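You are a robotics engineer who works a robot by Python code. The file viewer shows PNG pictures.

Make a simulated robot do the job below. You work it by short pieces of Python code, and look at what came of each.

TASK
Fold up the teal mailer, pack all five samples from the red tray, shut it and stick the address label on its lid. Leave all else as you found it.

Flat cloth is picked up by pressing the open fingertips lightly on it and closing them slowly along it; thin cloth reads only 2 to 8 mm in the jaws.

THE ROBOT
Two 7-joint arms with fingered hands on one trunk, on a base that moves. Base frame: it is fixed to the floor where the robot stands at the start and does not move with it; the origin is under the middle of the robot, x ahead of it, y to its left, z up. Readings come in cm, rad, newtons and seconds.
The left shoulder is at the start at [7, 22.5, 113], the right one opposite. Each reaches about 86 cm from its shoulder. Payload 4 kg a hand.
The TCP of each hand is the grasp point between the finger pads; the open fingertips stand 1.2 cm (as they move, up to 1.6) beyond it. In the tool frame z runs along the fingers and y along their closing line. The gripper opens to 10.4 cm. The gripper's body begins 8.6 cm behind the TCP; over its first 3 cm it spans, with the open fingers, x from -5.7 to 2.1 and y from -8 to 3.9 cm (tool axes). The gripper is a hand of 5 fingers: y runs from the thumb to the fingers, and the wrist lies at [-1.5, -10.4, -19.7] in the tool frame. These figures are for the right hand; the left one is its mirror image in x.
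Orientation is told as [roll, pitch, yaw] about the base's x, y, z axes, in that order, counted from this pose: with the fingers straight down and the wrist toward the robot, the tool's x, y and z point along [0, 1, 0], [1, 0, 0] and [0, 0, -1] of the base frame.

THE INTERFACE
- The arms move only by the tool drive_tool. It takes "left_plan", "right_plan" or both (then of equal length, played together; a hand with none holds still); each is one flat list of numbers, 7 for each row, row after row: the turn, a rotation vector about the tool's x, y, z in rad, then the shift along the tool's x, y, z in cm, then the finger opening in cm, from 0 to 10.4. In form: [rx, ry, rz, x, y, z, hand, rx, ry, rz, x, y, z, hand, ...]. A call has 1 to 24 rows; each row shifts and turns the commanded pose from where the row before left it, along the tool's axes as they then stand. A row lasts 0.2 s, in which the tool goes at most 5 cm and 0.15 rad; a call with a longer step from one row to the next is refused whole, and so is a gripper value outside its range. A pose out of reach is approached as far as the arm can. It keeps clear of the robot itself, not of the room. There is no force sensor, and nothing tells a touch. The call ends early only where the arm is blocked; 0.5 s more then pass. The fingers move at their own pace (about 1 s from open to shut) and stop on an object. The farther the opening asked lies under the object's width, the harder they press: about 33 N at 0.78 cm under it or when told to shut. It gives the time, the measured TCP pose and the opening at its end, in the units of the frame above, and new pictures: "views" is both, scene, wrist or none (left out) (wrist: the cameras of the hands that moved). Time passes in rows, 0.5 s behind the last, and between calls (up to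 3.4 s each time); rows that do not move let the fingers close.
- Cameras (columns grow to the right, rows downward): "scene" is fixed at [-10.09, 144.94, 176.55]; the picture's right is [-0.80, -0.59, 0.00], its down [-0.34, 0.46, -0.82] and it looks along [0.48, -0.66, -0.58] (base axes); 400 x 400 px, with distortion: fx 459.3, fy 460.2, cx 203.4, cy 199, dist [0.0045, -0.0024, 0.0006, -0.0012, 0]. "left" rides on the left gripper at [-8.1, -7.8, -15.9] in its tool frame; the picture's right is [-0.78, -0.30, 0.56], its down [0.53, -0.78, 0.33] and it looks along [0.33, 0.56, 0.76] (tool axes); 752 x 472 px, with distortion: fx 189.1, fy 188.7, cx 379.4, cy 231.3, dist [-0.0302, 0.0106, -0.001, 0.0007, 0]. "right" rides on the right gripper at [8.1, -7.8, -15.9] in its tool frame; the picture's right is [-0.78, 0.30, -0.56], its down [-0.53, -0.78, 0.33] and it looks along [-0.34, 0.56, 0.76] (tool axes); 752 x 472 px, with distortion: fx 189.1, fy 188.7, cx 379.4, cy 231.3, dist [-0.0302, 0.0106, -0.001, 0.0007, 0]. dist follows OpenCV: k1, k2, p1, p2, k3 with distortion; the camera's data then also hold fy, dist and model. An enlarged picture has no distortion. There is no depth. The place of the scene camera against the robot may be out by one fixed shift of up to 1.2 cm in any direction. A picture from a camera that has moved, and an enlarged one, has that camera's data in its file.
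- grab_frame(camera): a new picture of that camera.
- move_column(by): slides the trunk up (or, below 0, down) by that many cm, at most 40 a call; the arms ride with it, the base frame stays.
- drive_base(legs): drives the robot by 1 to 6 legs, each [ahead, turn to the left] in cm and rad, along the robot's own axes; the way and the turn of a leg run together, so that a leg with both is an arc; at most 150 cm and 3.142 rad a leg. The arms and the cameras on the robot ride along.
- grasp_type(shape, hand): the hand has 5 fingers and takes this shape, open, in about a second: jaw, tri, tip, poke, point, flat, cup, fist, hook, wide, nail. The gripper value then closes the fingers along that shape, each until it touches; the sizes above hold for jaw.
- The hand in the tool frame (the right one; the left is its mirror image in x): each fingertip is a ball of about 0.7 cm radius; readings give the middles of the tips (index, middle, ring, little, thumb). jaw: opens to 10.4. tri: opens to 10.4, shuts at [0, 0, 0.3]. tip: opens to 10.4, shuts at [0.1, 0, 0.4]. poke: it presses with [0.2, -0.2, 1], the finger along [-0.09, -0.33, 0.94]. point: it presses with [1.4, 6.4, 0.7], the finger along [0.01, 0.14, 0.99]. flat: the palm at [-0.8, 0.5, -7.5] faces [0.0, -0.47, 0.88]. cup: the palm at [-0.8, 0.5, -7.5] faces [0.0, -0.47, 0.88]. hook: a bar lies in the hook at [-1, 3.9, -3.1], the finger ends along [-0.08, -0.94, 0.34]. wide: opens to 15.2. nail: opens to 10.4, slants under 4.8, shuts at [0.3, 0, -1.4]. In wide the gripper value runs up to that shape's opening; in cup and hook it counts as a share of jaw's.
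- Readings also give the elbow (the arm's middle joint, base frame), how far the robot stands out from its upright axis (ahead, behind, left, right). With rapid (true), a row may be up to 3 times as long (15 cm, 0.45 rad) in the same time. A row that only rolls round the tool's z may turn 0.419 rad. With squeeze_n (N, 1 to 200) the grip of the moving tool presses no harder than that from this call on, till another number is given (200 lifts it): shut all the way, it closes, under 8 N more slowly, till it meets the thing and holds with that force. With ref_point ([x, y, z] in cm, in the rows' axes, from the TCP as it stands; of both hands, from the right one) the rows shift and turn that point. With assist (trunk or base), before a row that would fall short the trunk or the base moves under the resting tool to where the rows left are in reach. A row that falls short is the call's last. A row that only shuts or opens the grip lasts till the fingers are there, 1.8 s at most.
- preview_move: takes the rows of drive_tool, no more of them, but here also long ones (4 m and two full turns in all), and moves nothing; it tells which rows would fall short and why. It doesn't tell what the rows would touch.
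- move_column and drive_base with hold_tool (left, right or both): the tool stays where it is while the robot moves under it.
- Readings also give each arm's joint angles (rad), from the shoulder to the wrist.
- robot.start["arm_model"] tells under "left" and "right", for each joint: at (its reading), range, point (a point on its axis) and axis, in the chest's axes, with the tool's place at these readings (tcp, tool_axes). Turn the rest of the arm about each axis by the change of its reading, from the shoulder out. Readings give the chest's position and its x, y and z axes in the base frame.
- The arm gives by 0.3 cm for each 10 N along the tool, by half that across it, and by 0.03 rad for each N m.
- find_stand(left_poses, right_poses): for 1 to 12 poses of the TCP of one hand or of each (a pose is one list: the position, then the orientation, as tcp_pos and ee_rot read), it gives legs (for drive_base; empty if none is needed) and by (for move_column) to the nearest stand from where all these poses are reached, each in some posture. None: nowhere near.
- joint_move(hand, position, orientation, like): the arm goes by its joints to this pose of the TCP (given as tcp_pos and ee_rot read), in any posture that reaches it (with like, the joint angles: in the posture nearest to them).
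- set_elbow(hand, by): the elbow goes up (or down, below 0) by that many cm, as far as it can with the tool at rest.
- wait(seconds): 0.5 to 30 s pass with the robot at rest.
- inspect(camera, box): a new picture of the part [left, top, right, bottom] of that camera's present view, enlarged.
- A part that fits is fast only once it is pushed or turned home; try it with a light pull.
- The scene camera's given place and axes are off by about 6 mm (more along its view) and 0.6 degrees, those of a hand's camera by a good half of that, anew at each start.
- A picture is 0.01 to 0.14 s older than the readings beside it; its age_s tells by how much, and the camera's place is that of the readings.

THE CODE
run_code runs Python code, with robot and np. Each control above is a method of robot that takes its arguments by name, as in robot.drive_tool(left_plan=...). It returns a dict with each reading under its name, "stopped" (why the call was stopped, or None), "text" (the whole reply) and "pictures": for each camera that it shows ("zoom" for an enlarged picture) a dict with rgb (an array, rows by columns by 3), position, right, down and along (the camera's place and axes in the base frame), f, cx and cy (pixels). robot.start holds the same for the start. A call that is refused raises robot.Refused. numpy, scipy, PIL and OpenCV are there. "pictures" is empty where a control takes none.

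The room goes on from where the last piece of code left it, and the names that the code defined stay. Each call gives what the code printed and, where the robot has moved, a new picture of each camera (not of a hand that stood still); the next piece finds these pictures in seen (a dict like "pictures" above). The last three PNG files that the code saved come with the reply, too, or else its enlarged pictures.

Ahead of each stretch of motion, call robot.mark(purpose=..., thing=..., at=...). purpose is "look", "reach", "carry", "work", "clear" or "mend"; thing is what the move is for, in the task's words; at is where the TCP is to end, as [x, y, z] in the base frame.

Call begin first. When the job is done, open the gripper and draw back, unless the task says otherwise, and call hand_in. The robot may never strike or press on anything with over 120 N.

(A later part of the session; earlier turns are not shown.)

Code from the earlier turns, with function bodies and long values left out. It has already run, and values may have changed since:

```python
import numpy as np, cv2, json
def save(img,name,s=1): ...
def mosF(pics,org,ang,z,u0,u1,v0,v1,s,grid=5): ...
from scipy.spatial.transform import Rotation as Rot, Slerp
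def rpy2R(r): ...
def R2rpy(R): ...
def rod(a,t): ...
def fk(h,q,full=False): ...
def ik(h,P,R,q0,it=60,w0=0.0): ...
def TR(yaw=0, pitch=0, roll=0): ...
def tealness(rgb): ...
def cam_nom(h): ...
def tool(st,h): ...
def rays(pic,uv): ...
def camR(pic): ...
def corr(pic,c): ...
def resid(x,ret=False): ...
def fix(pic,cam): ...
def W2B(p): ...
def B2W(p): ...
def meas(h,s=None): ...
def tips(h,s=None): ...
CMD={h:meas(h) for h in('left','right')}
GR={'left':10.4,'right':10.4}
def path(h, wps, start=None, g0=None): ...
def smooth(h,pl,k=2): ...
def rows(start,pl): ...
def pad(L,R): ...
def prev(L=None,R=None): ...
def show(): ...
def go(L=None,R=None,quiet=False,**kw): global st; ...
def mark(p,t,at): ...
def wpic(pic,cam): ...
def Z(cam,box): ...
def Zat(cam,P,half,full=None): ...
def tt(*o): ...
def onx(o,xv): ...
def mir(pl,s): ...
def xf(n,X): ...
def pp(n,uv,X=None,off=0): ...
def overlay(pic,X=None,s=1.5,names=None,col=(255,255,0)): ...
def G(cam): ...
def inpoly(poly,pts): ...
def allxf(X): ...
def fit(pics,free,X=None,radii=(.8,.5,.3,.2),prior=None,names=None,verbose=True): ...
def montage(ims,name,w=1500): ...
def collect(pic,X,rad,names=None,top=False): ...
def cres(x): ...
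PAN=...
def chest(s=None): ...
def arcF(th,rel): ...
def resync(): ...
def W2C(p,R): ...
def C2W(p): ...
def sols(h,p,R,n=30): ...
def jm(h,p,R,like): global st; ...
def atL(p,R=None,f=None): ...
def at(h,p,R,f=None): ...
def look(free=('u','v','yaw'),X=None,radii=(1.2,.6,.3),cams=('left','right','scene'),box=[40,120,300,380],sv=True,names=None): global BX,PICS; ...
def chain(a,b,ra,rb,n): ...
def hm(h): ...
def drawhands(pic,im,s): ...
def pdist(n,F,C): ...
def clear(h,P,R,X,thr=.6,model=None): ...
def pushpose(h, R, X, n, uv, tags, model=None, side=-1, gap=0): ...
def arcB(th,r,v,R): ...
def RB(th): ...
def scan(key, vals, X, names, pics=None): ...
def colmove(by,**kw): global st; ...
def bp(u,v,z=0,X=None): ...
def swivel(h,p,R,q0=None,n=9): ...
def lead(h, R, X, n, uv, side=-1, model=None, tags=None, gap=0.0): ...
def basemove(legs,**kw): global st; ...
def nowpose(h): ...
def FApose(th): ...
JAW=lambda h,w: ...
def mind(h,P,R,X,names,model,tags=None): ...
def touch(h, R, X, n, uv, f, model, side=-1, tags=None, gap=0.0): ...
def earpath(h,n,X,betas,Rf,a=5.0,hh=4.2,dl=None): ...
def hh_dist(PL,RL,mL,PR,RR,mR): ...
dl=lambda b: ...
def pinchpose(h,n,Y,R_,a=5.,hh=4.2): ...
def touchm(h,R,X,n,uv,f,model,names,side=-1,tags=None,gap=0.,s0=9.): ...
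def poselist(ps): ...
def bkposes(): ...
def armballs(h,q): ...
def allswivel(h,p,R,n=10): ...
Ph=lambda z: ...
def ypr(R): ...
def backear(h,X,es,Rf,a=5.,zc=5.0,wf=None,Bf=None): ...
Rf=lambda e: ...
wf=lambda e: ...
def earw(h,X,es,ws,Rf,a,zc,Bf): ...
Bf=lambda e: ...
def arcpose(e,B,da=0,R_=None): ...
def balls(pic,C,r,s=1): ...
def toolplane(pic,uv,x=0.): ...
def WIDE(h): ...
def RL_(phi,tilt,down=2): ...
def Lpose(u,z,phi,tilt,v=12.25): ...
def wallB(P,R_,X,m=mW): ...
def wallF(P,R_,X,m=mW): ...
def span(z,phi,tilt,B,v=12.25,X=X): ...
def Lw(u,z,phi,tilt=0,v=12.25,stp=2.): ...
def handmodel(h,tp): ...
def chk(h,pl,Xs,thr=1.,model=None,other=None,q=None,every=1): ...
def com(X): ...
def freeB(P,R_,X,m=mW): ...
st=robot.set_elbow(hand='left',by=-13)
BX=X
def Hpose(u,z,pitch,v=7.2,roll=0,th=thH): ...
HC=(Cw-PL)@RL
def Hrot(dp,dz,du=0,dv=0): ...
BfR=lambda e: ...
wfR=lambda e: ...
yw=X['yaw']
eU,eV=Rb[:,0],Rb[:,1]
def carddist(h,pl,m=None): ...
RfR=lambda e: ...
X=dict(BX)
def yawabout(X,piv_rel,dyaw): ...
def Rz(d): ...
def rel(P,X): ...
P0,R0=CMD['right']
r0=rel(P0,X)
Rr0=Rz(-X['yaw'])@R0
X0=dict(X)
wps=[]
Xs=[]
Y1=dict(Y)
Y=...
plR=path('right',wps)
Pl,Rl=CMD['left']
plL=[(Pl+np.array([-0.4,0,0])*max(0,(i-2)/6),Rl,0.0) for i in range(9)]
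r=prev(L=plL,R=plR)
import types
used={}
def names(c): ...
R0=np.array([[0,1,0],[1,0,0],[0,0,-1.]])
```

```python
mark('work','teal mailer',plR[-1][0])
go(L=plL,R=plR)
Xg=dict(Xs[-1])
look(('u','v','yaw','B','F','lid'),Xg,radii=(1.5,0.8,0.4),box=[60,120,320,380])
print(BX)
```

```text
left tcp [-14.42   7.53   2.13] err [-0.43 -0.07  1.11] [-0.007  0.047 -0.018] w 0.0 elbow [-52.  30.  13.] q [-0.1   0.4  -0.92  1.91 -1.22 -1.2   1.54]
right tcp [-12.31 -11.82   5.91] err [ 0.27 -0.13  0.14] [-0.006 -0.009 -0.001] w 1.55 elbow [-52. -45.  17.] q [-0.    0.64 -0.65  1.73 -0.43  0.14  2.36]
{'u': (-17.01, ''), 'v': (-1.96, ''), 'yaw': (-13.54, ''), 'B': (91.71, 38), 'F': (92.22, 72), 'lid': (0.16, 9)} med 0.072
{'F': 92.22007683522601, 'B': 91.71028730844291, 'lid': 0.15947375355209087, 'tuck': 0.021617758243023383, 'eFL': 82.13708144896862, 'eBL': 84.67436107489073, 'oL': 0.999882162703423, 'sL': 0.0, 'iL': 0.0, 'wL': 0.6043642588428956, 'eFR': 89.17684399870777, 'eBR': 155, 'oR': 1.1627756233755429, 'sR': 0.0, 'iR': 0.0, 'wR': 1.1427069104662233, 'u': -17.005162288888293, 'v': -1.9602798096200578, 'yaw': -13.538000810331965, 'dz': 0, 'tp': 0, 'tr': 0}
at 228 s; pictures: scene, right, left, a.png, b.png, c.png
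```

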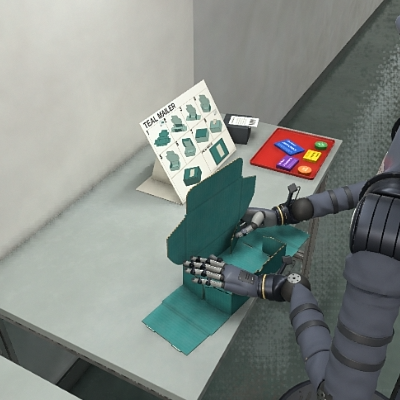

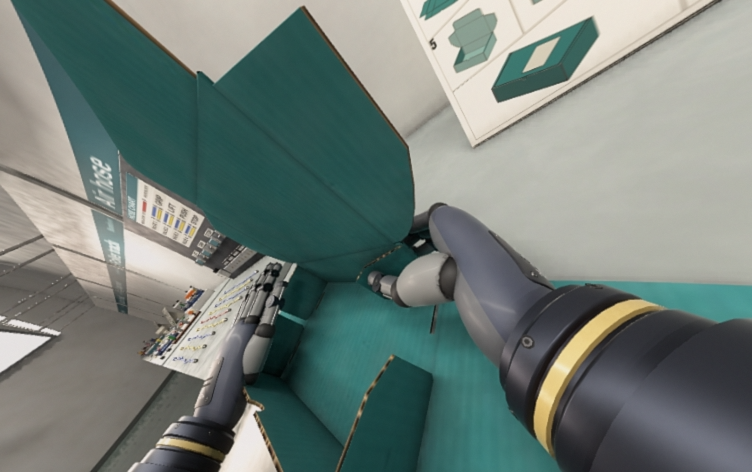

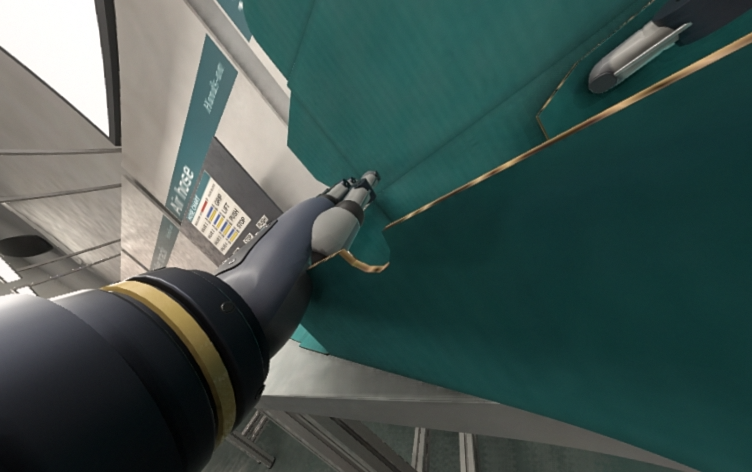

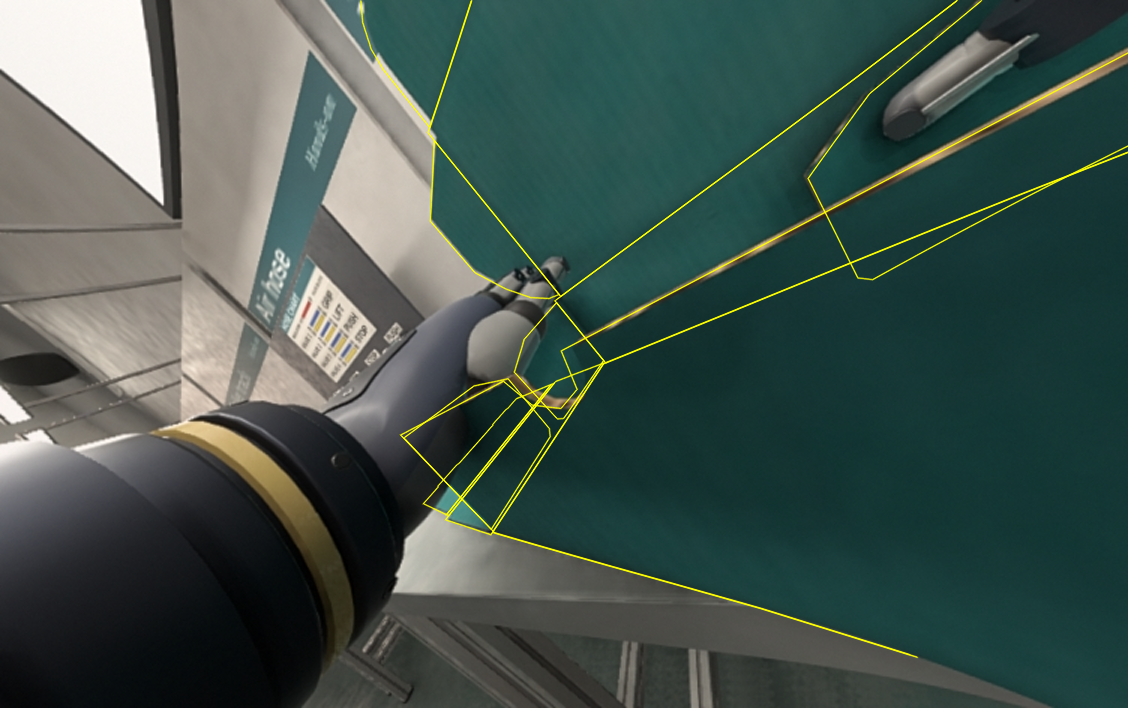

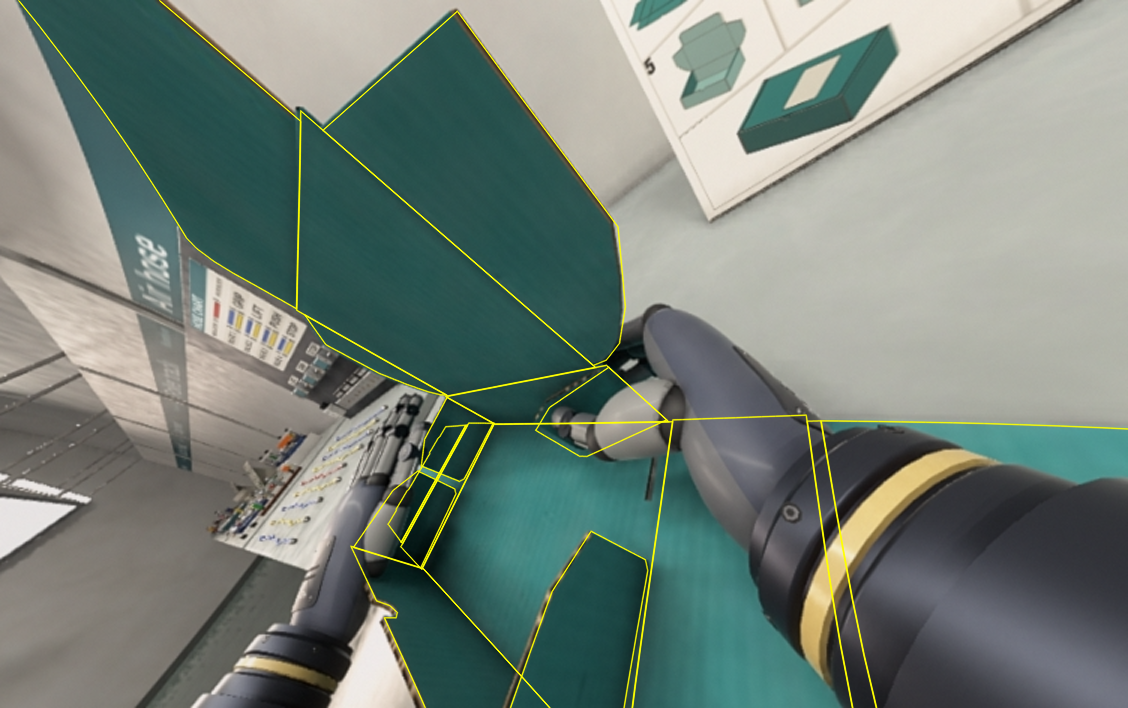

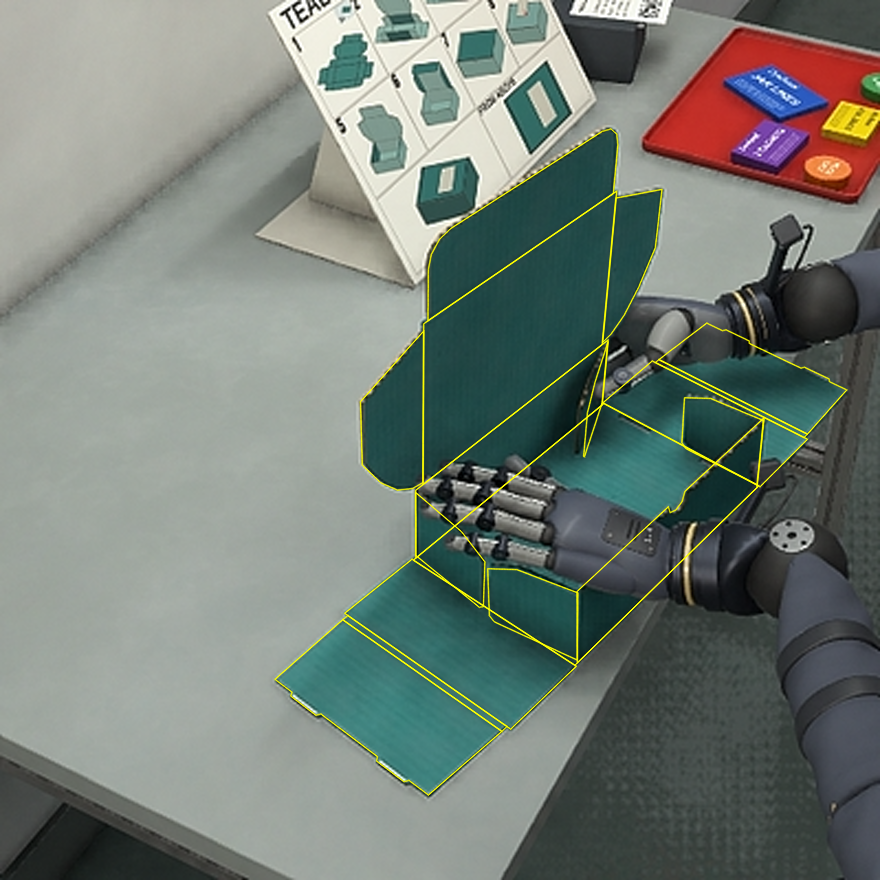

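```python
X=dict(BX); X['eBR']=163
look(('eFL','eBL','eFR','eBR'),X,radii=(1.0,0.5,0.3),sv=False); X=dict(BX); print({k:round(v,1) for k,v in X.items()})
def axes(X):
    global eU,eV,yw
    yw=X['yaw']; eU=Rz(yw)[:,0]; eV=Rz(yw)[:,1]
axes(X)
print([rel(t,X).round(1) for t in tips('left')])
Pm,Rm=meas('left'); Pc,Rc=CMD['left']
print('HC rel',rel(Pm+Rm@HC,X))
mod=hm('left')
Y=dict(X);Y['F']=88;Y['B']=87
def eargap(P,R,Y,n='eBL',mod=mod):
    pts=P+mod[0]@R.T
    poly=np.array(PAN[n][3]); e=[pp(n,poly[i],Y) for i in (5,4,3)]
    line=np.vstack([np.linspace(e[0],e[1],30),np.linspace(e[1],e[2],20)])
    out={}
    for tag in ('f0','f1','f2','f3','th','palm'):
        idx=np.where(mod[2]==tag)[0]
        D=np.linalg.norm(pts[idx][:,None]-line[None],axis=2)-mod[1][idx][:,None]
        i,j=np.unravel_index(D.argmin(),D.shape); out[tag]=(round(D.min(),2),tuple(rel(line[j],Y).round(1)))
    return out
for dp in (0,-4,-8,-10,-12,-14):
    for sgn in (1,):
        Pn,Rn=Hrot(dp,0,-0.5,0)
        Pa=Pn+(Pm-Pc); Ra=Rn@Rc.T@Rm
        Pa=Pm+Rm@HC-0.5*eU-Ra@HC
        print(dp,ypr(Rn),[rel(Pa+Ra@np.array(t),Y).round(1) for t in st['left_fingertips']][:2])
        print('   B',eargap(Pa,Ra,Y)); print('   F',eargap(Pa,Ra,Y,'eFL'))
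```

```text
{'eFL': (81.71, 53), 'eBL': (82.7, 52), 'eFR': (88.04, 37), 'eBR': (163.99, 49)} med 0.083
{'F': 92.2, 'B': 91.7, 'lid': 0.2, 'tuck': 0.0, 'eFL': 81.7, 'eBL': 82.7, 'oL': 1.0, 'sL': 0.0, 'iL': 0.0, 'wL': 0.6, 'eFR': 88.0, 'eBR': 164.0, 'oR': 1.2, 'sR': 0.0, 'iR': 0.0, 'wR': 1.1, 'u': -17.0, 'v': -2.0, 'yaw': -13.5, 'dz': 0, 'tp': 0, 'tr': 0}
[array([ 5.9, 11.1, 10.3]), array([ 5.8, 13.6, 10.6]), array([ 4. , 15. , 10.4]), array([ 0.9, 16.2,  9.9]), array([3. , 6.6, 9.5])]
HC rel [-8.313  6.97   7.548]
0 [12.7 44.5  0. ] [array([ 5.4, 11.1, 10.3]), array([ 5.3, 13.6, 10.6])]
   B {'f0': (np.float64(2.49), (np.float64(5.8), np.float64(12.6), np.float64(7.4))), 'f1': (np.float64(2.21), (np.float64(3.4), np.float64(12.9), np.float64(7.4))), 'f2': (np.float64(2.61), (np.float64(3.1), np.float64(12.9), np.float64(7.3))), 'f3': (np.float64(3.88), (np.float64(0.9), np.float64(13.2), np.float64(6.3))), 'th': (np.float64(5.9), (np.float64(3.6), np.float64(12.9), np.float64(7.4))), 'palm': (np.float64(6.28), (np.float64(0.8), np.float64(13.2), np.float64(6.3)))}
   F {'f0': (np.float64(4.71), (np.float64(-3.3), np.float64(13.0), np.float64(7.3))), 'f1': (np.float64(2.97), (np.float64(-3.3), np.float64(13.0), np.float64(7.3))), 'f2': (np.float64(1.73), (np.float64(-3.8), np.float64(12.9), np.float64(7.3))), 'f3': (np.float64(0.88), (np.float64(-6.1), np.float64(12.6), np.float64(7.4))), 'th': (np.float64(5.32), (np.float64(-8.4), np.float64(12.3), np.float64(7.5))), 'palm': (np.float64(0.39), (np.float64(-7.5), np.float64(12.4), np.float64(7.4)))}
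-4 [12.7 40.5  0. ] [array([ 5.5, 11.2,  9.3]), array([ 5.4, 13.7,  9.5])]
   B {'f0': (np.float64(1.55), (np.float64(5.8), np.float64(12.6), np.float64(7.4))), 'f1': (np.float64(1.28), (np.float64(3.9), np.float64(12.8), np.float64(7.4))), 'f2': (np.float64(1.85), (np.float64(3.0), np.float64(13.0), np.float64(7.2))), 'f3': (np.float64(3.27), (np.float64(0.8), np.float64(13.2), np.float64(6.3))), 'th': (np.float64(5.65), (np.float64(3.7), np.float64(12.9), np.float64(7.4))), 'palm': (np.float64(6.05), (np.float64(0.8), np.float64(13.2), np.float64(6.3)))}
   F {'f0': (np.float64(4.46), (np.float64(-2.2), np.float64(13.1), np.float64(6.8))), 'f1': (np.float64(2.67), (np.float64(-3.3), np.float64(13.0), np.float64(7.3))), 'f2': (np.float64(1.3), (np.float64(-3.6), np.float64(12.9), np.float64(7.3))), 'f3': (np.float64(0.54), (np.float64(-6.1), np.float64(12.6), np.float64(7.4))), 'th': (np.float64(5.33), (np.float64(-8.4), np.float64(12.3), np.float64(7.5))), 'palm': (np.float64(0.16), (np.float64(-7.3), np.float64(12.4), np.float64(7.4)))}
-8 [12.7 36.5  0. ] [array([ 5.6, 11.2,  8.2]), array([ 5.5, 13.8,  8.4])]
   B {'f0': (np.float64(0.78), (np.float64(6.0), np.float64(12.6), np.float64(7.4))), 'f1': (np.float64(0.31), (np.float64(3.9), np.float64(12.8), np.float64(7.4))), 'f2': (np.float64(1.12), (np.float64(2.0), np.float64(13.1), np.float64(6.8))), 'f3': (np.float64(2.73), (np.float64(0.8), np.float64(13.2), np.float64(6.3))), 'th': (np.float64(5.49), (np.float64(3.7), np.float64(12.9), np.float64(7.4))), 'palm': (np.float64(5.86), (np.float64(0.8), np.float64(13.2), np.float64(6.3)))}
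   F {'f0': (np.float64(4.14), (np.float64(-1.0), np.float64(13.3), np.float64(6.3))), 'f1': (np.float64(2.37), (np.float64(-2.2), np.float64(13.1), np.float64(6.8))), 'f2': (np.float64(0.88), (np.float64(-3.0), np.float64(13.0), np.float64(7.2))), 'f3': (np.float64(0.2), (np.float64(-5.9), np.float64(12.6), np.float64(7.4))), 'th': (np.float64(5.34), (np.float64(-8.4), np.float64(12.3), np.float64(7.5))), 'palm': (np.float64(-0.07), (np.float64(-7.3), np.float64(12.4), np.float64(7.4)))}
-10 [12.7 34.5  0. ] [array([ 5.6, 11.2,  7.7]), array([ 5.6, 13.8,  7.9])]
   B {'f0': (np.float64(0.58), (np.float64(6.0), np.float64(12.6), np.float64(7.4))), 'f1': (np.float64(-0.17), (np.float64(3.9), np.float64(12.8), np.float64(7.4))), 'f2': (np.float64(0.78), (np.float64(1.9), np.float64(13.1), np.float64(6.7))), 'f3': (np.float64(2.49), (np.float64(0.8), np.float64(13.2), np.float64(6.3))), 'th': (np.float64(5.46), (np.float64(3.7), np.float64(12.9), np.float64(7.4))), 'palm': (np.float64(5.77), (np.float64(0.8), np.float64(13.2), np.float64(6.3)))}
   F {'f0': (np.float64(3.99), (np.float64(-0.8), np.float64(13.3), np.float64(6.2))), 'f1': (np.float64(2.2), (np.float64(-1.0), np.float64(13.3), np.float64(6.3))), 'f2': (np.float64(0.66), (np.float64(-2.9), np.float64(13.1), np.float64(7.1))), 'f3': (np.float64(0.02), (np.float64(-5.9), np.float64(12.6), np.float64(7.4))), 'th': (np.float64(5.35), (np.float64(-8.4), np.float64(12.3), np.float64(7.5))), 'palm': (np.float64(-0.18), (np.float64(-7.1), np.float64(12.4), np.float64(7.4)))}
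-12 [12.7 32.5  0. ] [array([ 5.6, 11.2,  7.2]), array([ 5.6, 13.8,  7.3])]
   B {'f0': (np.float64(0.58), (np.float64(6.0), np.float64(12.6), np.float64(7.4))), 'f1': (np.float64(-0.6), (np.float64(3.9), np.float64(12.8), np.float64(7.4))), 'f2': (np.float64(0.47), (np.float64(1.7), np.float64(13.1), np.float64(6.7))), 'f3': (np.float64(2.29), (np.float64(0.8), np.float64(13.2), np.float64(6.3))), 'th': (np.float64(5.45), (np.float64(3.7), np.float64(12.9), np.float64(7.4))), 'palm': (np.float64(5.69), (np.float64(0.8), np.float64(13.2), np.float64(6.3)))}
   F {'f0': (np.float64(3.86), (np.float64(-0.7), np.float64(13.4), np.float64(6.2))), 'f1': (np.float64(1.99), (np.float64(-0.8), np.float64(13.3), np.float64(6.2))), 'f2': (np.float64(0.45), (np.float64(-2.7), np.float64(13.1), np.float64(7.1))), 'f3': (np.float64(-0.15), (np.float64(-5.9), np.float64(12.6), np.float64(7.4))), 'th': (np.float64(5.36), (np.float64(-8.4), np.float64(12.3), np.float64(7.5))), 'palm': (np.float64(-0.28), (np.float64(-7.1), np.float64(12.4), np.float64(7.4)))}
-14 [12.7 30.5  0. ] [array([ 5.6, 11.2,  6.7]), array([ 5.5, 13.8,  6.8])]
   B {'f0': (np.float64(0.79), (np.float64(5.8), np.float64(12.6), np.float64(7.4))), 'f1': (np.float64(-0.47), (np.float64(3.1), np.float64(12.9), np.float64(7.3))), 'f2': (np.float64(0.17), (np.float64(1.1), np.float64(13.2), np.float64(6.4))), 'f3': (np.float64(2.12), (np.float64(0.8), np.float64(13.2), np.float64(6.3))), 'th': (np.float64(5.47), (np.float64(3.7), np.float64(12.9), np.float64(7.4))), 'palm': (np.float64(5.62), (np.float64(0.8), np.float64(13.2), np.float64(6.3)))}
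   F {'f0': (np.float64(3.75), (np.float64(-0.7), np.float64(13.4), np.float64(6.2))), 'f1': (np.float64(1.79), (np.float64(-0.7), np.float64(13.4), np.float64(6.2))), 'f2': (np.float64(0.26), (np.float64(-2.6), np.float64(13.1), np.float64(7.0))), 'f3': (np.float64(-0.32), (np.float64(-4.9), np.float64(12.8), np.float64(7.4))), 'th': (np.float64(5.37), (np.float64(-8.4), np.float64(12.3), np.float64(7.5))), 'palm': (np.float64(-0.39), (np.float64(-7.1), np.float64(12.4), np.float64(7.4)))}
at 230 s; pictures: 622_zoom.png
```

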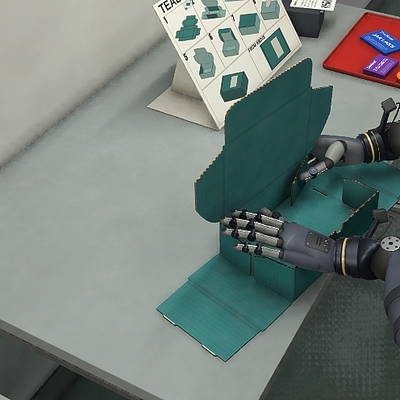

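```python
Pr,Rr_=CMD['right']
n=5
plR=[(Pr+eU*0.75*min(1,(i+1)/3),Rr_,GR['right']) for i in range(n)]
plL=[]
for i in range(n):
    t=(i+1)/n
    Pn,Rn=Hrot(-13*t,0,-0.55*min(1,(i+1)/3),0)
    plL.append((Pn,Rn,0.0))
r=prev(L=plL,R=plR); print(r['text'][:40])
print(rel(plL[-1][0]+plL[-1][1]@HC,X), rel(CMD['left'][0]+CMD['left'][1]@HC,X))
if 'every row' in r['text']:
    mark('work','teal mailer',plL[-1][0])
    go(L=plL,R=plR)
    Xg=dict(X);Xg['F']=88;Xg['B']=88
    look(('u','v','yaw','B','F','lid','eBL','eFL'),Xg,radii=(1.0,0.6,0.3),box=[100,150,300,350])
    X=dict(BX); print([rel(t,X).round(1) for t in tips('left')], st['left_fingertips'])
```

```text
n 5 k 1 every row is in reach
left fingertips at the last pose, as now bent (base frame): [[44.2, 77.7, 92.0], [44.3, 80.2, 92.2], [42.6, 81.8, 92.0], [39.5, 83.0, 92.0], [41.0, 73.4, 92.0]]
right fingertips at the last pose, as now bent (base frame): [[47.0, 58.2, 92.1], [46.5, 57.8, 90.5], [46.4, 57.1, 89.0], [46.4, 55.6, 87.7], [43.5, 58.1, 91.8]]
every row is in reach
left fingertips at
[-8.638  6.89   5.997] [-8.088  6.89   5.997]
left tcp [-16.04   7.36   0.51] err [-0.19 -0.07  1.45] [ 0.017  0.04  -0.01 ] w 0.0 elbow [-52.  30.  13.] q [-0.1   0.39 -0.88  1.98 -0.96 -1.25  1.34]
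right tcp [-12.   -11.95   5.67] err [-0.15 -0.08 -0.1 ] [-0.004 -0.003  0.002] w 1.83 elbow [-51. -45.  17.] q [ 0.02  0.64 -0.66  1.71 -0.42  0.15  2.37]
{'u': (-17.02, ''), 'v': (-2.03, ''), 'yaw': (-13.88, ''), 'B': (87.79, 42), 'F': (87.85, 63), 'lid': (-0.23, 7), 'eBL': (82.04, 41), 'eFL': (80.05, 37)} med 0.054
[array([ 5.8, 11.3,  7.3]), array([ 5.7, 13.8,  7.7]), array([ 3.9, 15.2,  7.4]), array([ 0.7, 16.3,  7.5]), array([2.8, 6.7, 7.2])] [[-1.18, 9.6, -2.36], [1.1, 10.67, -2.18], [3.15, 9.65, -2.39], [5.51, 7.64, -3.6], [-4.03, 5.57, -4.69]]
at 234 s; pictures: scene, right, left, a.png, b.png, c.png
```

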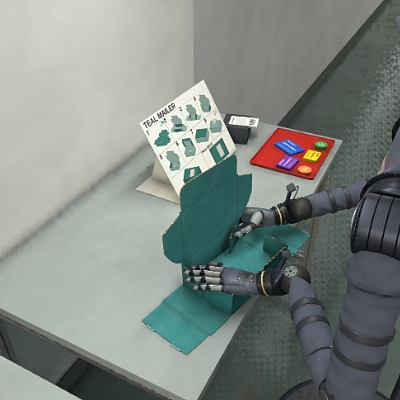

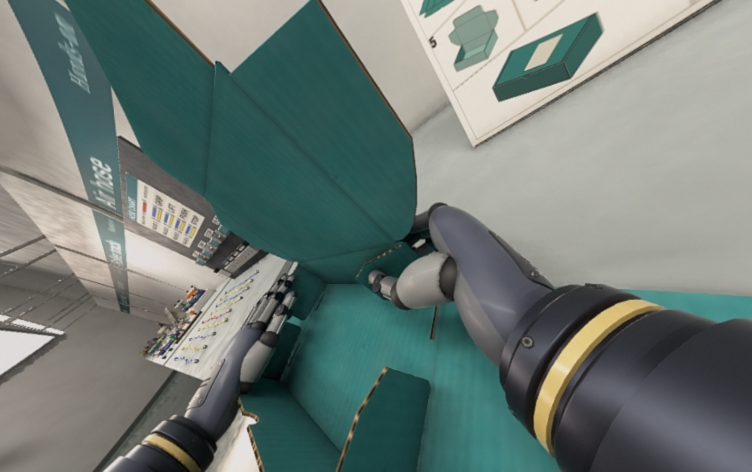

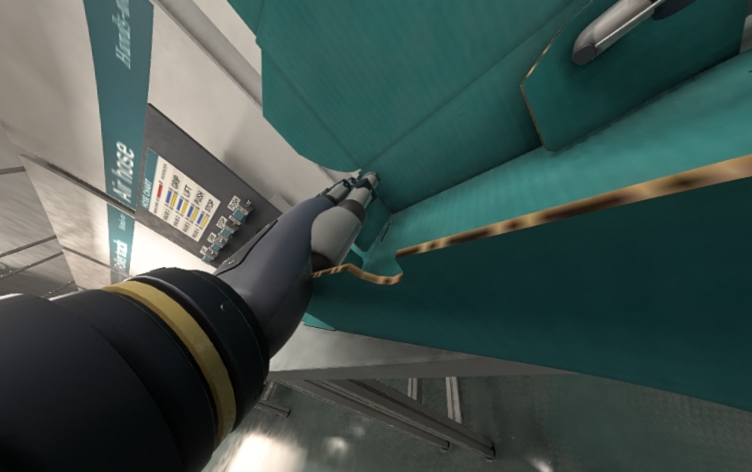

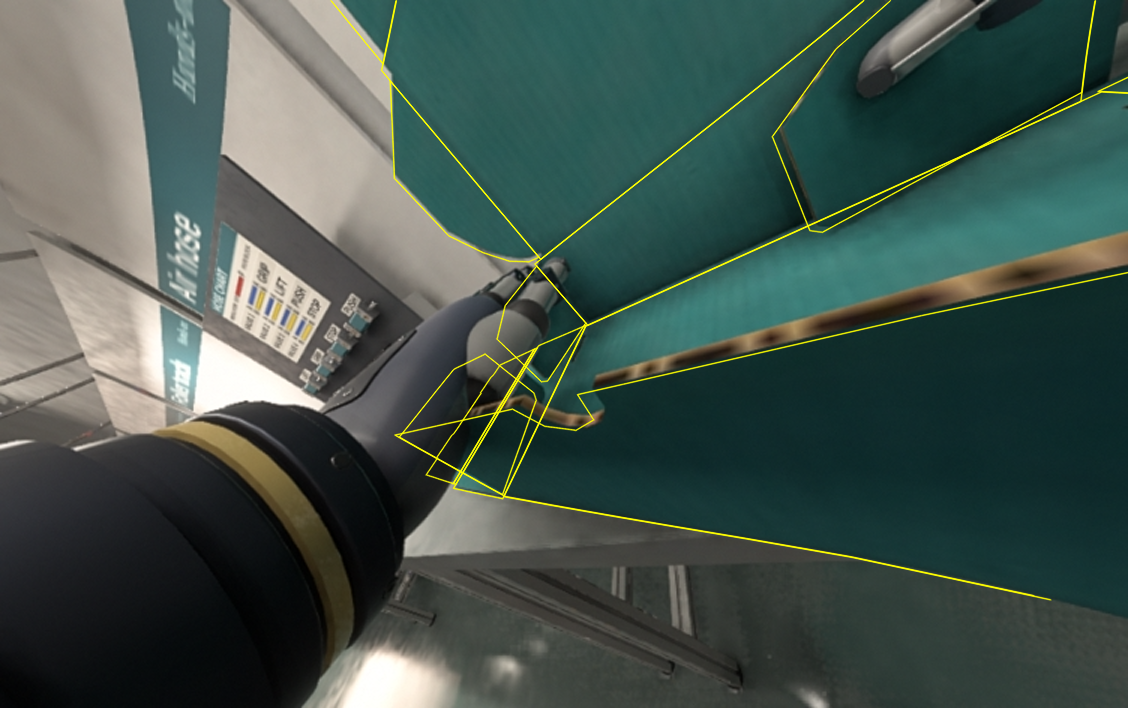

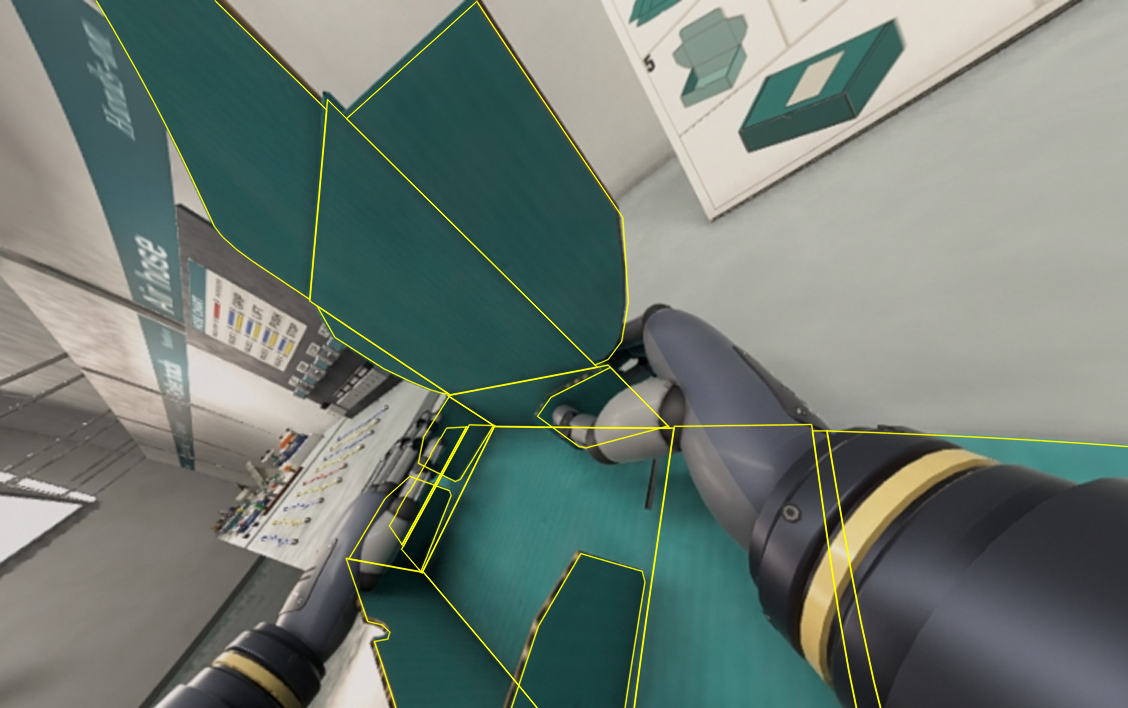

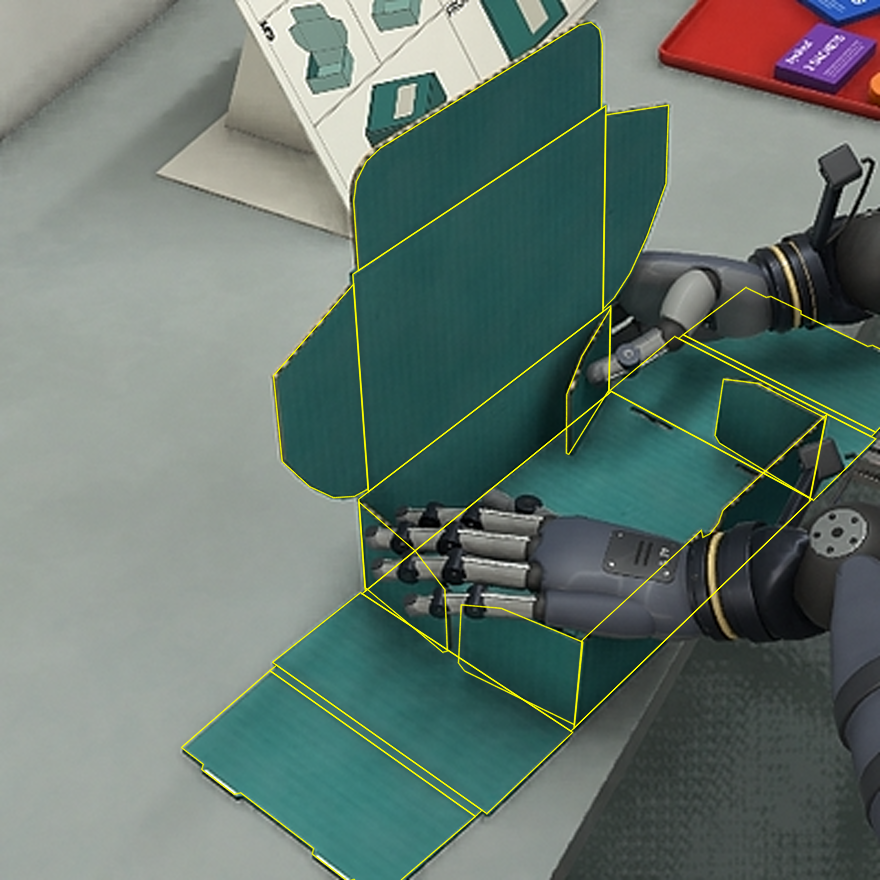

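```python
axes(X)
from scipy.spatial.transform import Slerp
def slerp(Ra,Rb,t): return Ra@Rot.from_rotvec(Rot.from_matrix(Ra.T@Rb).as_rotvec()*t).as_matrix()
def tabclear(P,R,mod):
    pts=P+mod[0]@R.T; du=np.maximum(-25-pts[:,0],0); dz=np.maximum(pts[:,2]-0.09,0)
    d=np.hypot(du,dz)-mod[1]; i=d.argmin(); return round(d[i],2),str(mod[2][i])
print('left cam rel',rel(meas('left')[0]+meas('left')[1]@np.array([-8.1,-7.8,-15.9]),X))
print('right rel',rel(CMD['right'][0],X),ypr(CMD['right'][1]))
print([ (j['range']) for j in (robot.start['arm_model']['right']['joints'] if 'joints' in robot.start['arm_model']['right'] else [])])
mO=JAW('right',10.4)
for t in ('f0','th'): print(t,mO[0][mO[2]==t].round(1).tolist(),mO[1][mO[2]==t].round(2).tolist())
Rh=TR(yw,0,79)
fI=np.array([0.6,5.9,0.3])
Pu=bp(-4.4,-26.0,-1.7,X)-Rh@fI
print(rel(Pu,X))
c=rel(CMD['right'][0],X); g=rel(Pu,X)
wps=[(bp(c[0]+1.2,c[1]-0.3,c[2],X),Rh,10.4,4,2),(bp(c[0]+1.6,c[1]-2,c[2]+0.1,X),Rh,10.4,4,2),(bp(c[0]+1.6,-15.5,5.9,X),Rh,10.4,2.5),(bp(c[0]-1,-21,6.5,X),Rh,10.4,4),
     (bp(-4,-28.5,6.6,X),Rh,10.4,4.2),(bp(g[0]+0.8,-31.3,4.5,X),Rh,10.4,4),(bp(g[0],-31.3,g[2]+0.8,X),Rh,10.4,3.5),(bp(g[0],-29.8,g[2],X),Rh,10.4,2),(Pu,Rh,10.4,2)]
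plR=path('right',wps)
plR=[(p,R_,10.4) for p,R_,_ in plR]
print(len(plR))
Y=dict(X);Y['eBR']=90
for i,(p,R_,g_) in enumerate(plR):
    print(i,rel(p,X).round(1),tabclear(p,R_,mO),end=' '); clear('right',p,R_,Y,1.0,mO) ; print(clear('right',p,R_,Y,1.0,mO))
print(prev(R=plR)['text'][:200])
```

```text
left cam rel [-10.779  -4.561  10.31 ]
right rel [ 7.375 -8.304  5.77 ] [-12.   0.  79.]
[]
f0 [[0.9, 2.6, -7.7], [0.9, 3.0, -6.6], [0.8, 3.5, -5.6], [0.8, 3.9, -4.5], [0.8, 4.4, -3.5], [0.7, 4.7, -2.7], [0.7, 5.0, -1.9], [0.7, 5.3, -1.1], [0.7, 5.5, -0.5], [0.6, 5.7, 0.0], [0.6, 5.9, 0.6]] [1.0, 0.98, 0.95, 0.92, 0.9, 0.87, 0.83, 0.8, 0.77, 0.73, 0.7]
th [[0.7, -3.2, -9.5], [0.6, -3.5, -8.4], [0.5, -3.8, -7.4], [0.5, -4.1, -6.3], [0.4, -4.4, -5.2], [0.3, -4.6, -4.4], [0.3, -4.9, -3.6], [0.2, -5.1, -2.8], [0.2, -5.3, -2.0], [0.1, -5.6, -1.2], [0.0, -5.8, -0.3], [-0.0, -6.0, 0.5]] [1.5, 1.38, 1.25, 1.12, 1.0, 0.84, 0.82, 0.81, 0.8, 0.77, 0.75, 0.72]
[-10.3   -26.409  -2.232]
20
0 [ 8.  -8.5  5.8] (np.float64(1.14), 'f3') eBR:th^-0.7
1 [ 8.6 -8.6  5.8] (np.float64(1.14), 'f3') eBR:th^-0.7
2 [ 8.8 -9.5  5.8] (np.float64(1.19), 'f3') eBR:th^-0.8
3 [  9.  -10.3   5.9] (np.float64(1.24), 'f3') eBR:th^-0.9
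4 [  9.  -12.    5.9] (np.float64(1.25), 'f3') eBR:thv-0.7
5 [  9.  -13.8   5.9] (np.float64(1.26), 'f3') eBR:thv0.2
6 [  9.  -15.5   5.9] (np.float64(1.27), 'f3') 
7 [  7.7 -18.3   6.2] (np.float64(1.57), 'f3') 
8 [  6.4 -21.    6.5] (np.float64(1.87), 'f3') 
9 [  3.8 -22.9   6.5] (np.float64(1.89), 'f3') 
10 [  1.2 -24.8   6.6] (np.float64(1.92), 'f3') 
11 [ -1.4 -26.6   6.6] (np.float64(1.94), 'f3') 
12 [ -4.  -28.5   6.6] (np.float64(1.97), 'f3') 
13 [ -6.7 -29.9   5.6] (np.float64(1.08), 'f3') 
14 [ -9.5 -31.3   4.5] (np.float64(2.73), 'f2') 
15 [ -9.9 -31.3   1.5] (np.float64(2.48), 'f1') 
16 [-10.3 -31.3  -1.4] (np.float64(2.81), 'f1') 
17 [-10.3 -29.8  -2.2] (np.float64(2.45), 'f1') 
18 [-10.3 -28.1  -2.2] (np.float64(2.04), 'f1') 
19 [-10.3 -26.4  -2.2] (np.float64(1.64), 'f1') iR:f0v0.7
n 20 k 1 every row is in reach
right fingertips at the last pose, as now bent (base frame): [[28.0, 41.5, 84.1], [27.5, 41.1, 82.5], [27.4, 40.4, 81.0], [27.3, 38.9, 79.6], [24.7, 41.4, 83.8]]
every row is in reach
right fingertips at the last pose, as now bent (base frame): [[28.0, 41.5, 84.1], [27.5, 41.1, 82.5], [27.4, 40.4, 81.0], [27.3, 38.9, 79.6], [24.7, 41.4, 83.8]]
at 236 s; pictures: scene
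```

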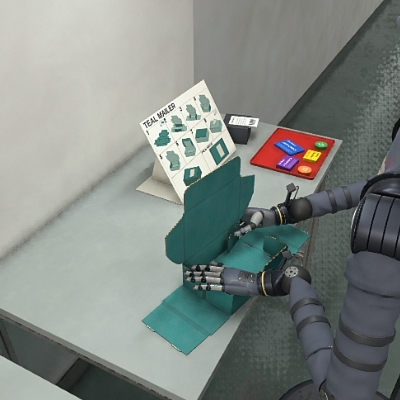

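```python
mark('reach','teal mailer side wall',Pu)
plA=smooth('right',plR,1)
plA=[(p,R_,10.4) for p,R_,_ in plA]
print([tuple(rel(p[0],X).round(1)) for p in plA[10:]])
go(R=plA[:13])
Xg=dict(X);Xg['eBR']=90
look(('u','v','yaw','B','F','eBR','eFR'),Xg,radii=(1.5,0.8,0.4),box=[100,150,320,370])
X=dict(BX)
```

```text
[(np.float64(1.2), np.float64(-24.8), np.float64(6.6)), (np.float64(-1.4), np.float64(-26.6), np.float64(6.6)), (np.float64(-4.0), np.float64(-28.4), np.float64(6.3)), (np.float64(-6.7), np.float64(-29.9), np.float64(5.6)), (np.float64(-8.9), np.float64(-31.0), np.float64(4.0)), (np.float64(-9.9), np.float64(-31.3), np.float64(1.5)), (np.float64(-10.2), np.float64(-30.9), np.float64(-0.9)), (np.float64(-10.3), np.float64(-29.8), np.float64(-2.0)), (np.float64(-10.3), np.float64(-28.1), np.float64(-2.2)), (np.float64(-10.3), np.float64(-26.4), np.float64(-2.2))]
left tcp [-16.09   7.41   0.54] err [-0.23 -0.02  1.48] [ 0.023  0.035 -0.011] w 9.6 elbow [-52.  30.  13.] q [-0.1   0.39 -0.88  1.98 -0.96 -1.25  1.35]
right tcp [-27.58 -28.71   6.32] err [ 0.17 -0.09 -0.01] [ 0.001 -0.002 -0.   ] w 10.21 elbow [-67. -49.  26.] q [-0.75  0.81 -0.01  1.85 -0.26  0.59  2.21]
{'u': (-17.06, ''), 'v': (-2.07, ''), 'yaw': (-13.76, ''), 'B': (80.22, 56), 'F': (86.99, 78), 'eBR': (95.2, 59), 'eFR': (88.85, 50)} med 0.057
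at 239 s; pictures: scene, right, left, a.png, b.png, c.png
```

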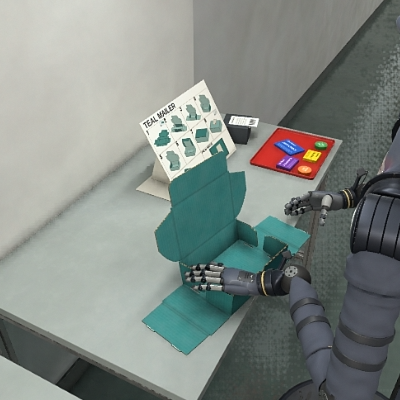

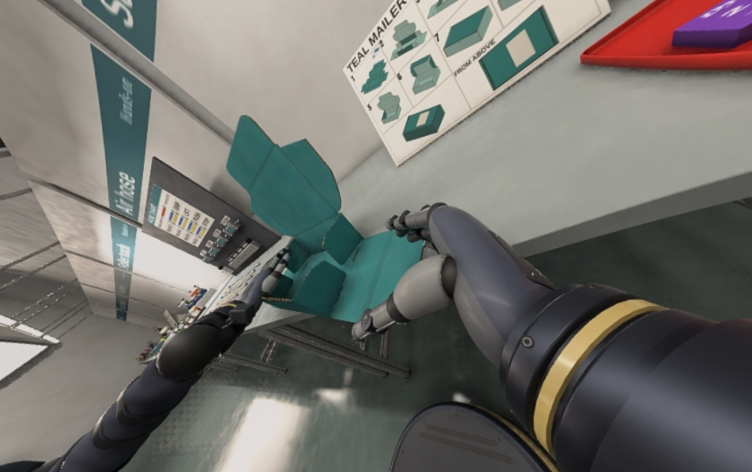

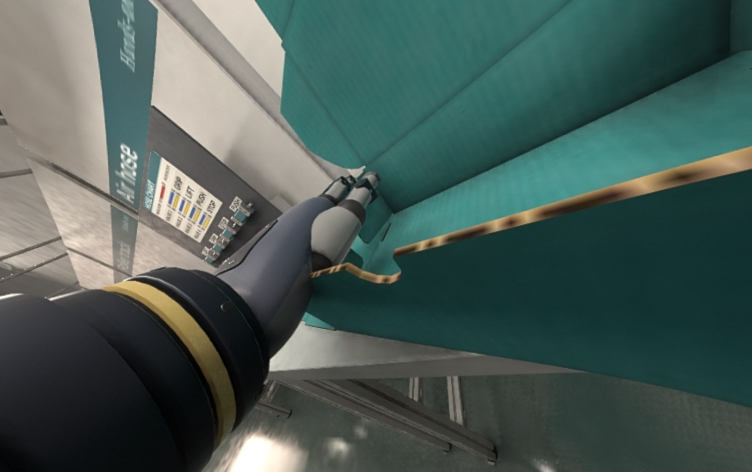

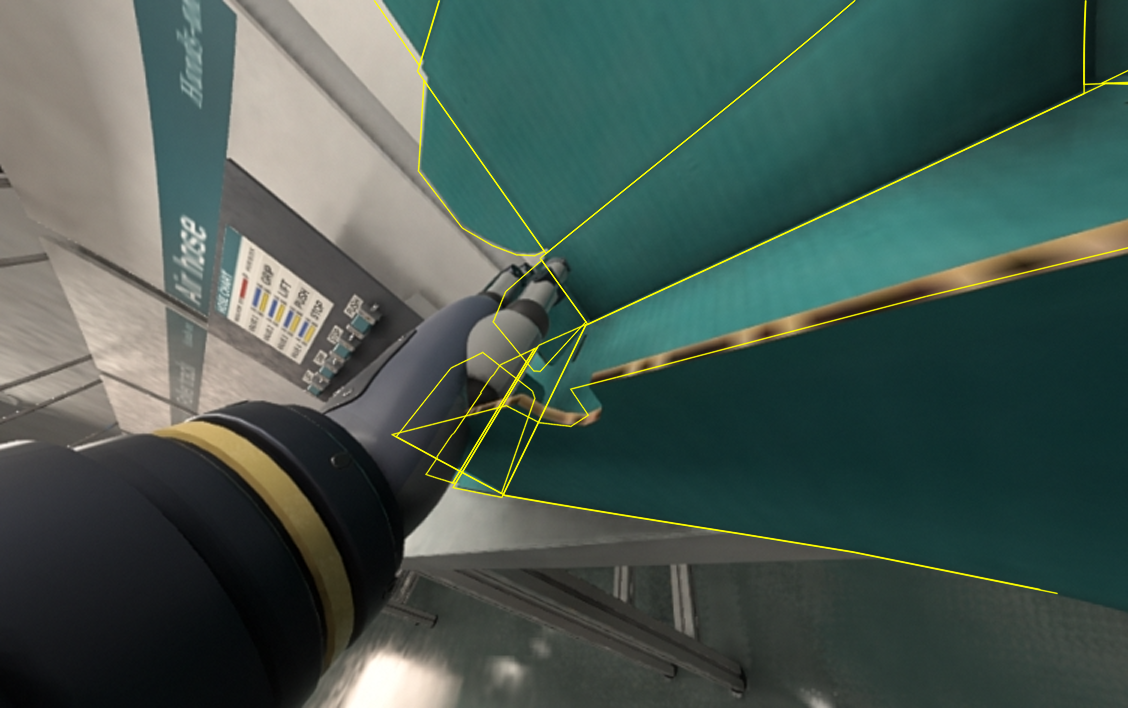

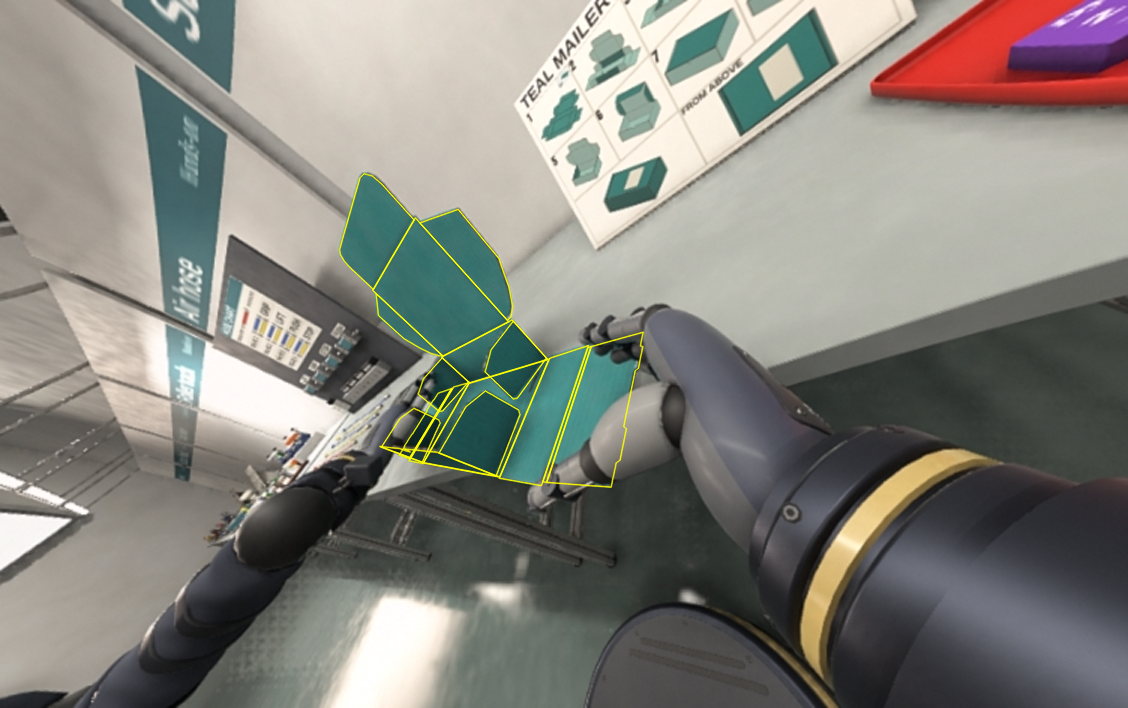

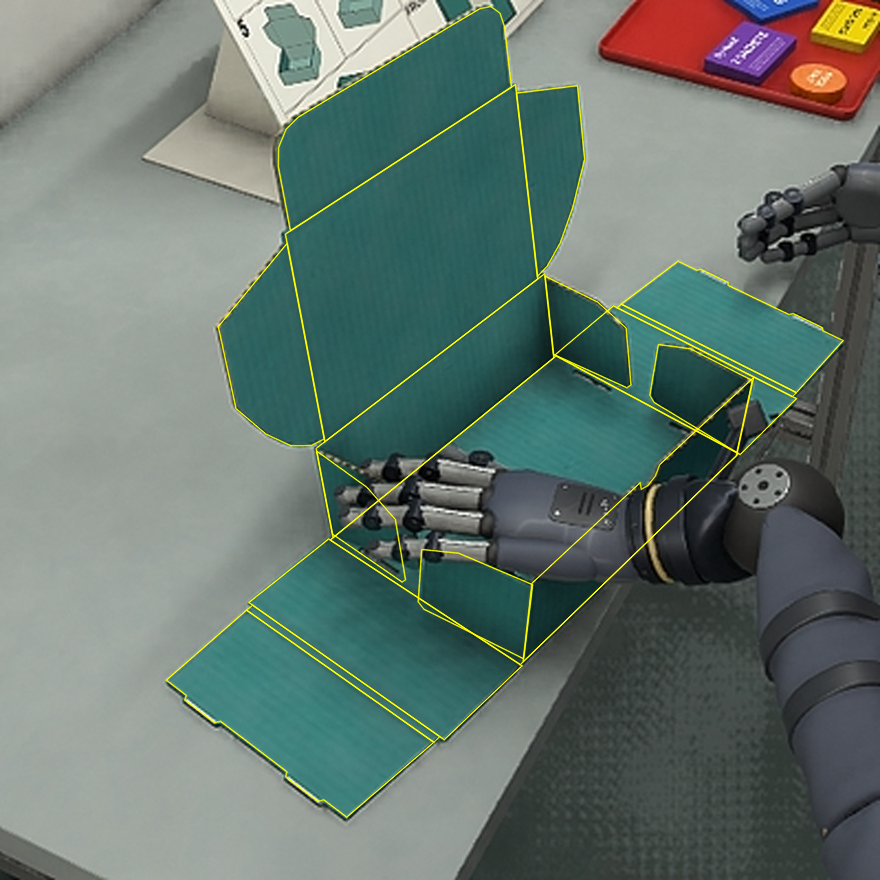

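```python
print(st['left_fingertips'],[rel(t,X).round(1) for t in tips('left')])
look(('eBL','eFL'),X,radii=(1.0,0.5,0.3),sv=False); X=dict(BX)
print({k:round(v,1) for k,v in X.items()})
p=Z('scene',[172,252,236,316]); save(p['rgb'],'a.png',2); 
p=Z('left',[310,140,430,260]); save(p['rgb'],'b.png',2)
p=Z('right',[240,220,340,320]); save(p['rgb'],'c.png',2)
Pm,Rm=meas('left'); mod=handmodel('left',st['left_fingertips'])
print(eargap(Pm,Rm,X,'eBL',mod))
print([rel(pp('eBL',PAN['eBL'][3][i],X),X).round(1) for i in (5,4,3,2)])
```

```text
[[-1.17, 9.55, -2.53], [1.17, 10.29, -1.59], [3.15, 9.65, -2.39], [5.51, 7.64, -3.6], [-4.03, 5.57, -4.69]] [array([ 5.6, 11.3,  7.4]), array([ 5.6, 13.9,  7.1]), array([ 3.9, 15.2,  7.5]), array([ 0.7, 16.3,  7.6]), array([2.8, 6.7, 7.3])]
{'eBL': (86.58, 46), 'eFL': (82.3, 36)} med 0.069
{'F': 87.0, 'B': 80.2, 'lid': -0.2, 'tuck': 0.0, 'eFL': 82.3, 'eBL': 86.6, 'oL': 1.0, 'sL': 0.0, 'iL': 0.0, 'wL': 0.6, 'eFR': 88.8, 'eBR': 95.2, 'oR': 1.2, 'sR': 0.0, 'iR': 0.0, 'wR': 1.1, 'u': -17.1, 'v': -2.1, 'yaw': -13.8, 'dz': 0, 'tp': 0, 'tr': 0}
{'f0': (np.float64(0.47), (np.float64(6.0), np.float64(12.5), np.float64(7.7))), 'f1': (np.float64(-0.71), (np.float64(3.1), np.float64(12.6), np.float64(7.6))), 'f2': (np.float64(0.54), (np.float64(1.5), np.float64(12.7), np.float64(7.1))), 'f3': (np.float64(2.79), (np.float64(1.5), np.float64(12.7), np.float64(7.1))), 'th': (np.float64(5.17), (np.float64(3.2), np.float64(12.6), np.float64(7.6))), 'palm': (np.float64(5.69), (np.float64(1.5), np.float64(12.7), np.float64(7.1)))}
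[array([ 9.3, 12.3,  7.4]), array([ 4.2, 12.6,  7.9]), array([ 1.5, 12.7,  7.1]), array([ 0.7, 12.7,  2.2])]
at 239 s; pictures: a.png, b.png, c.png
```

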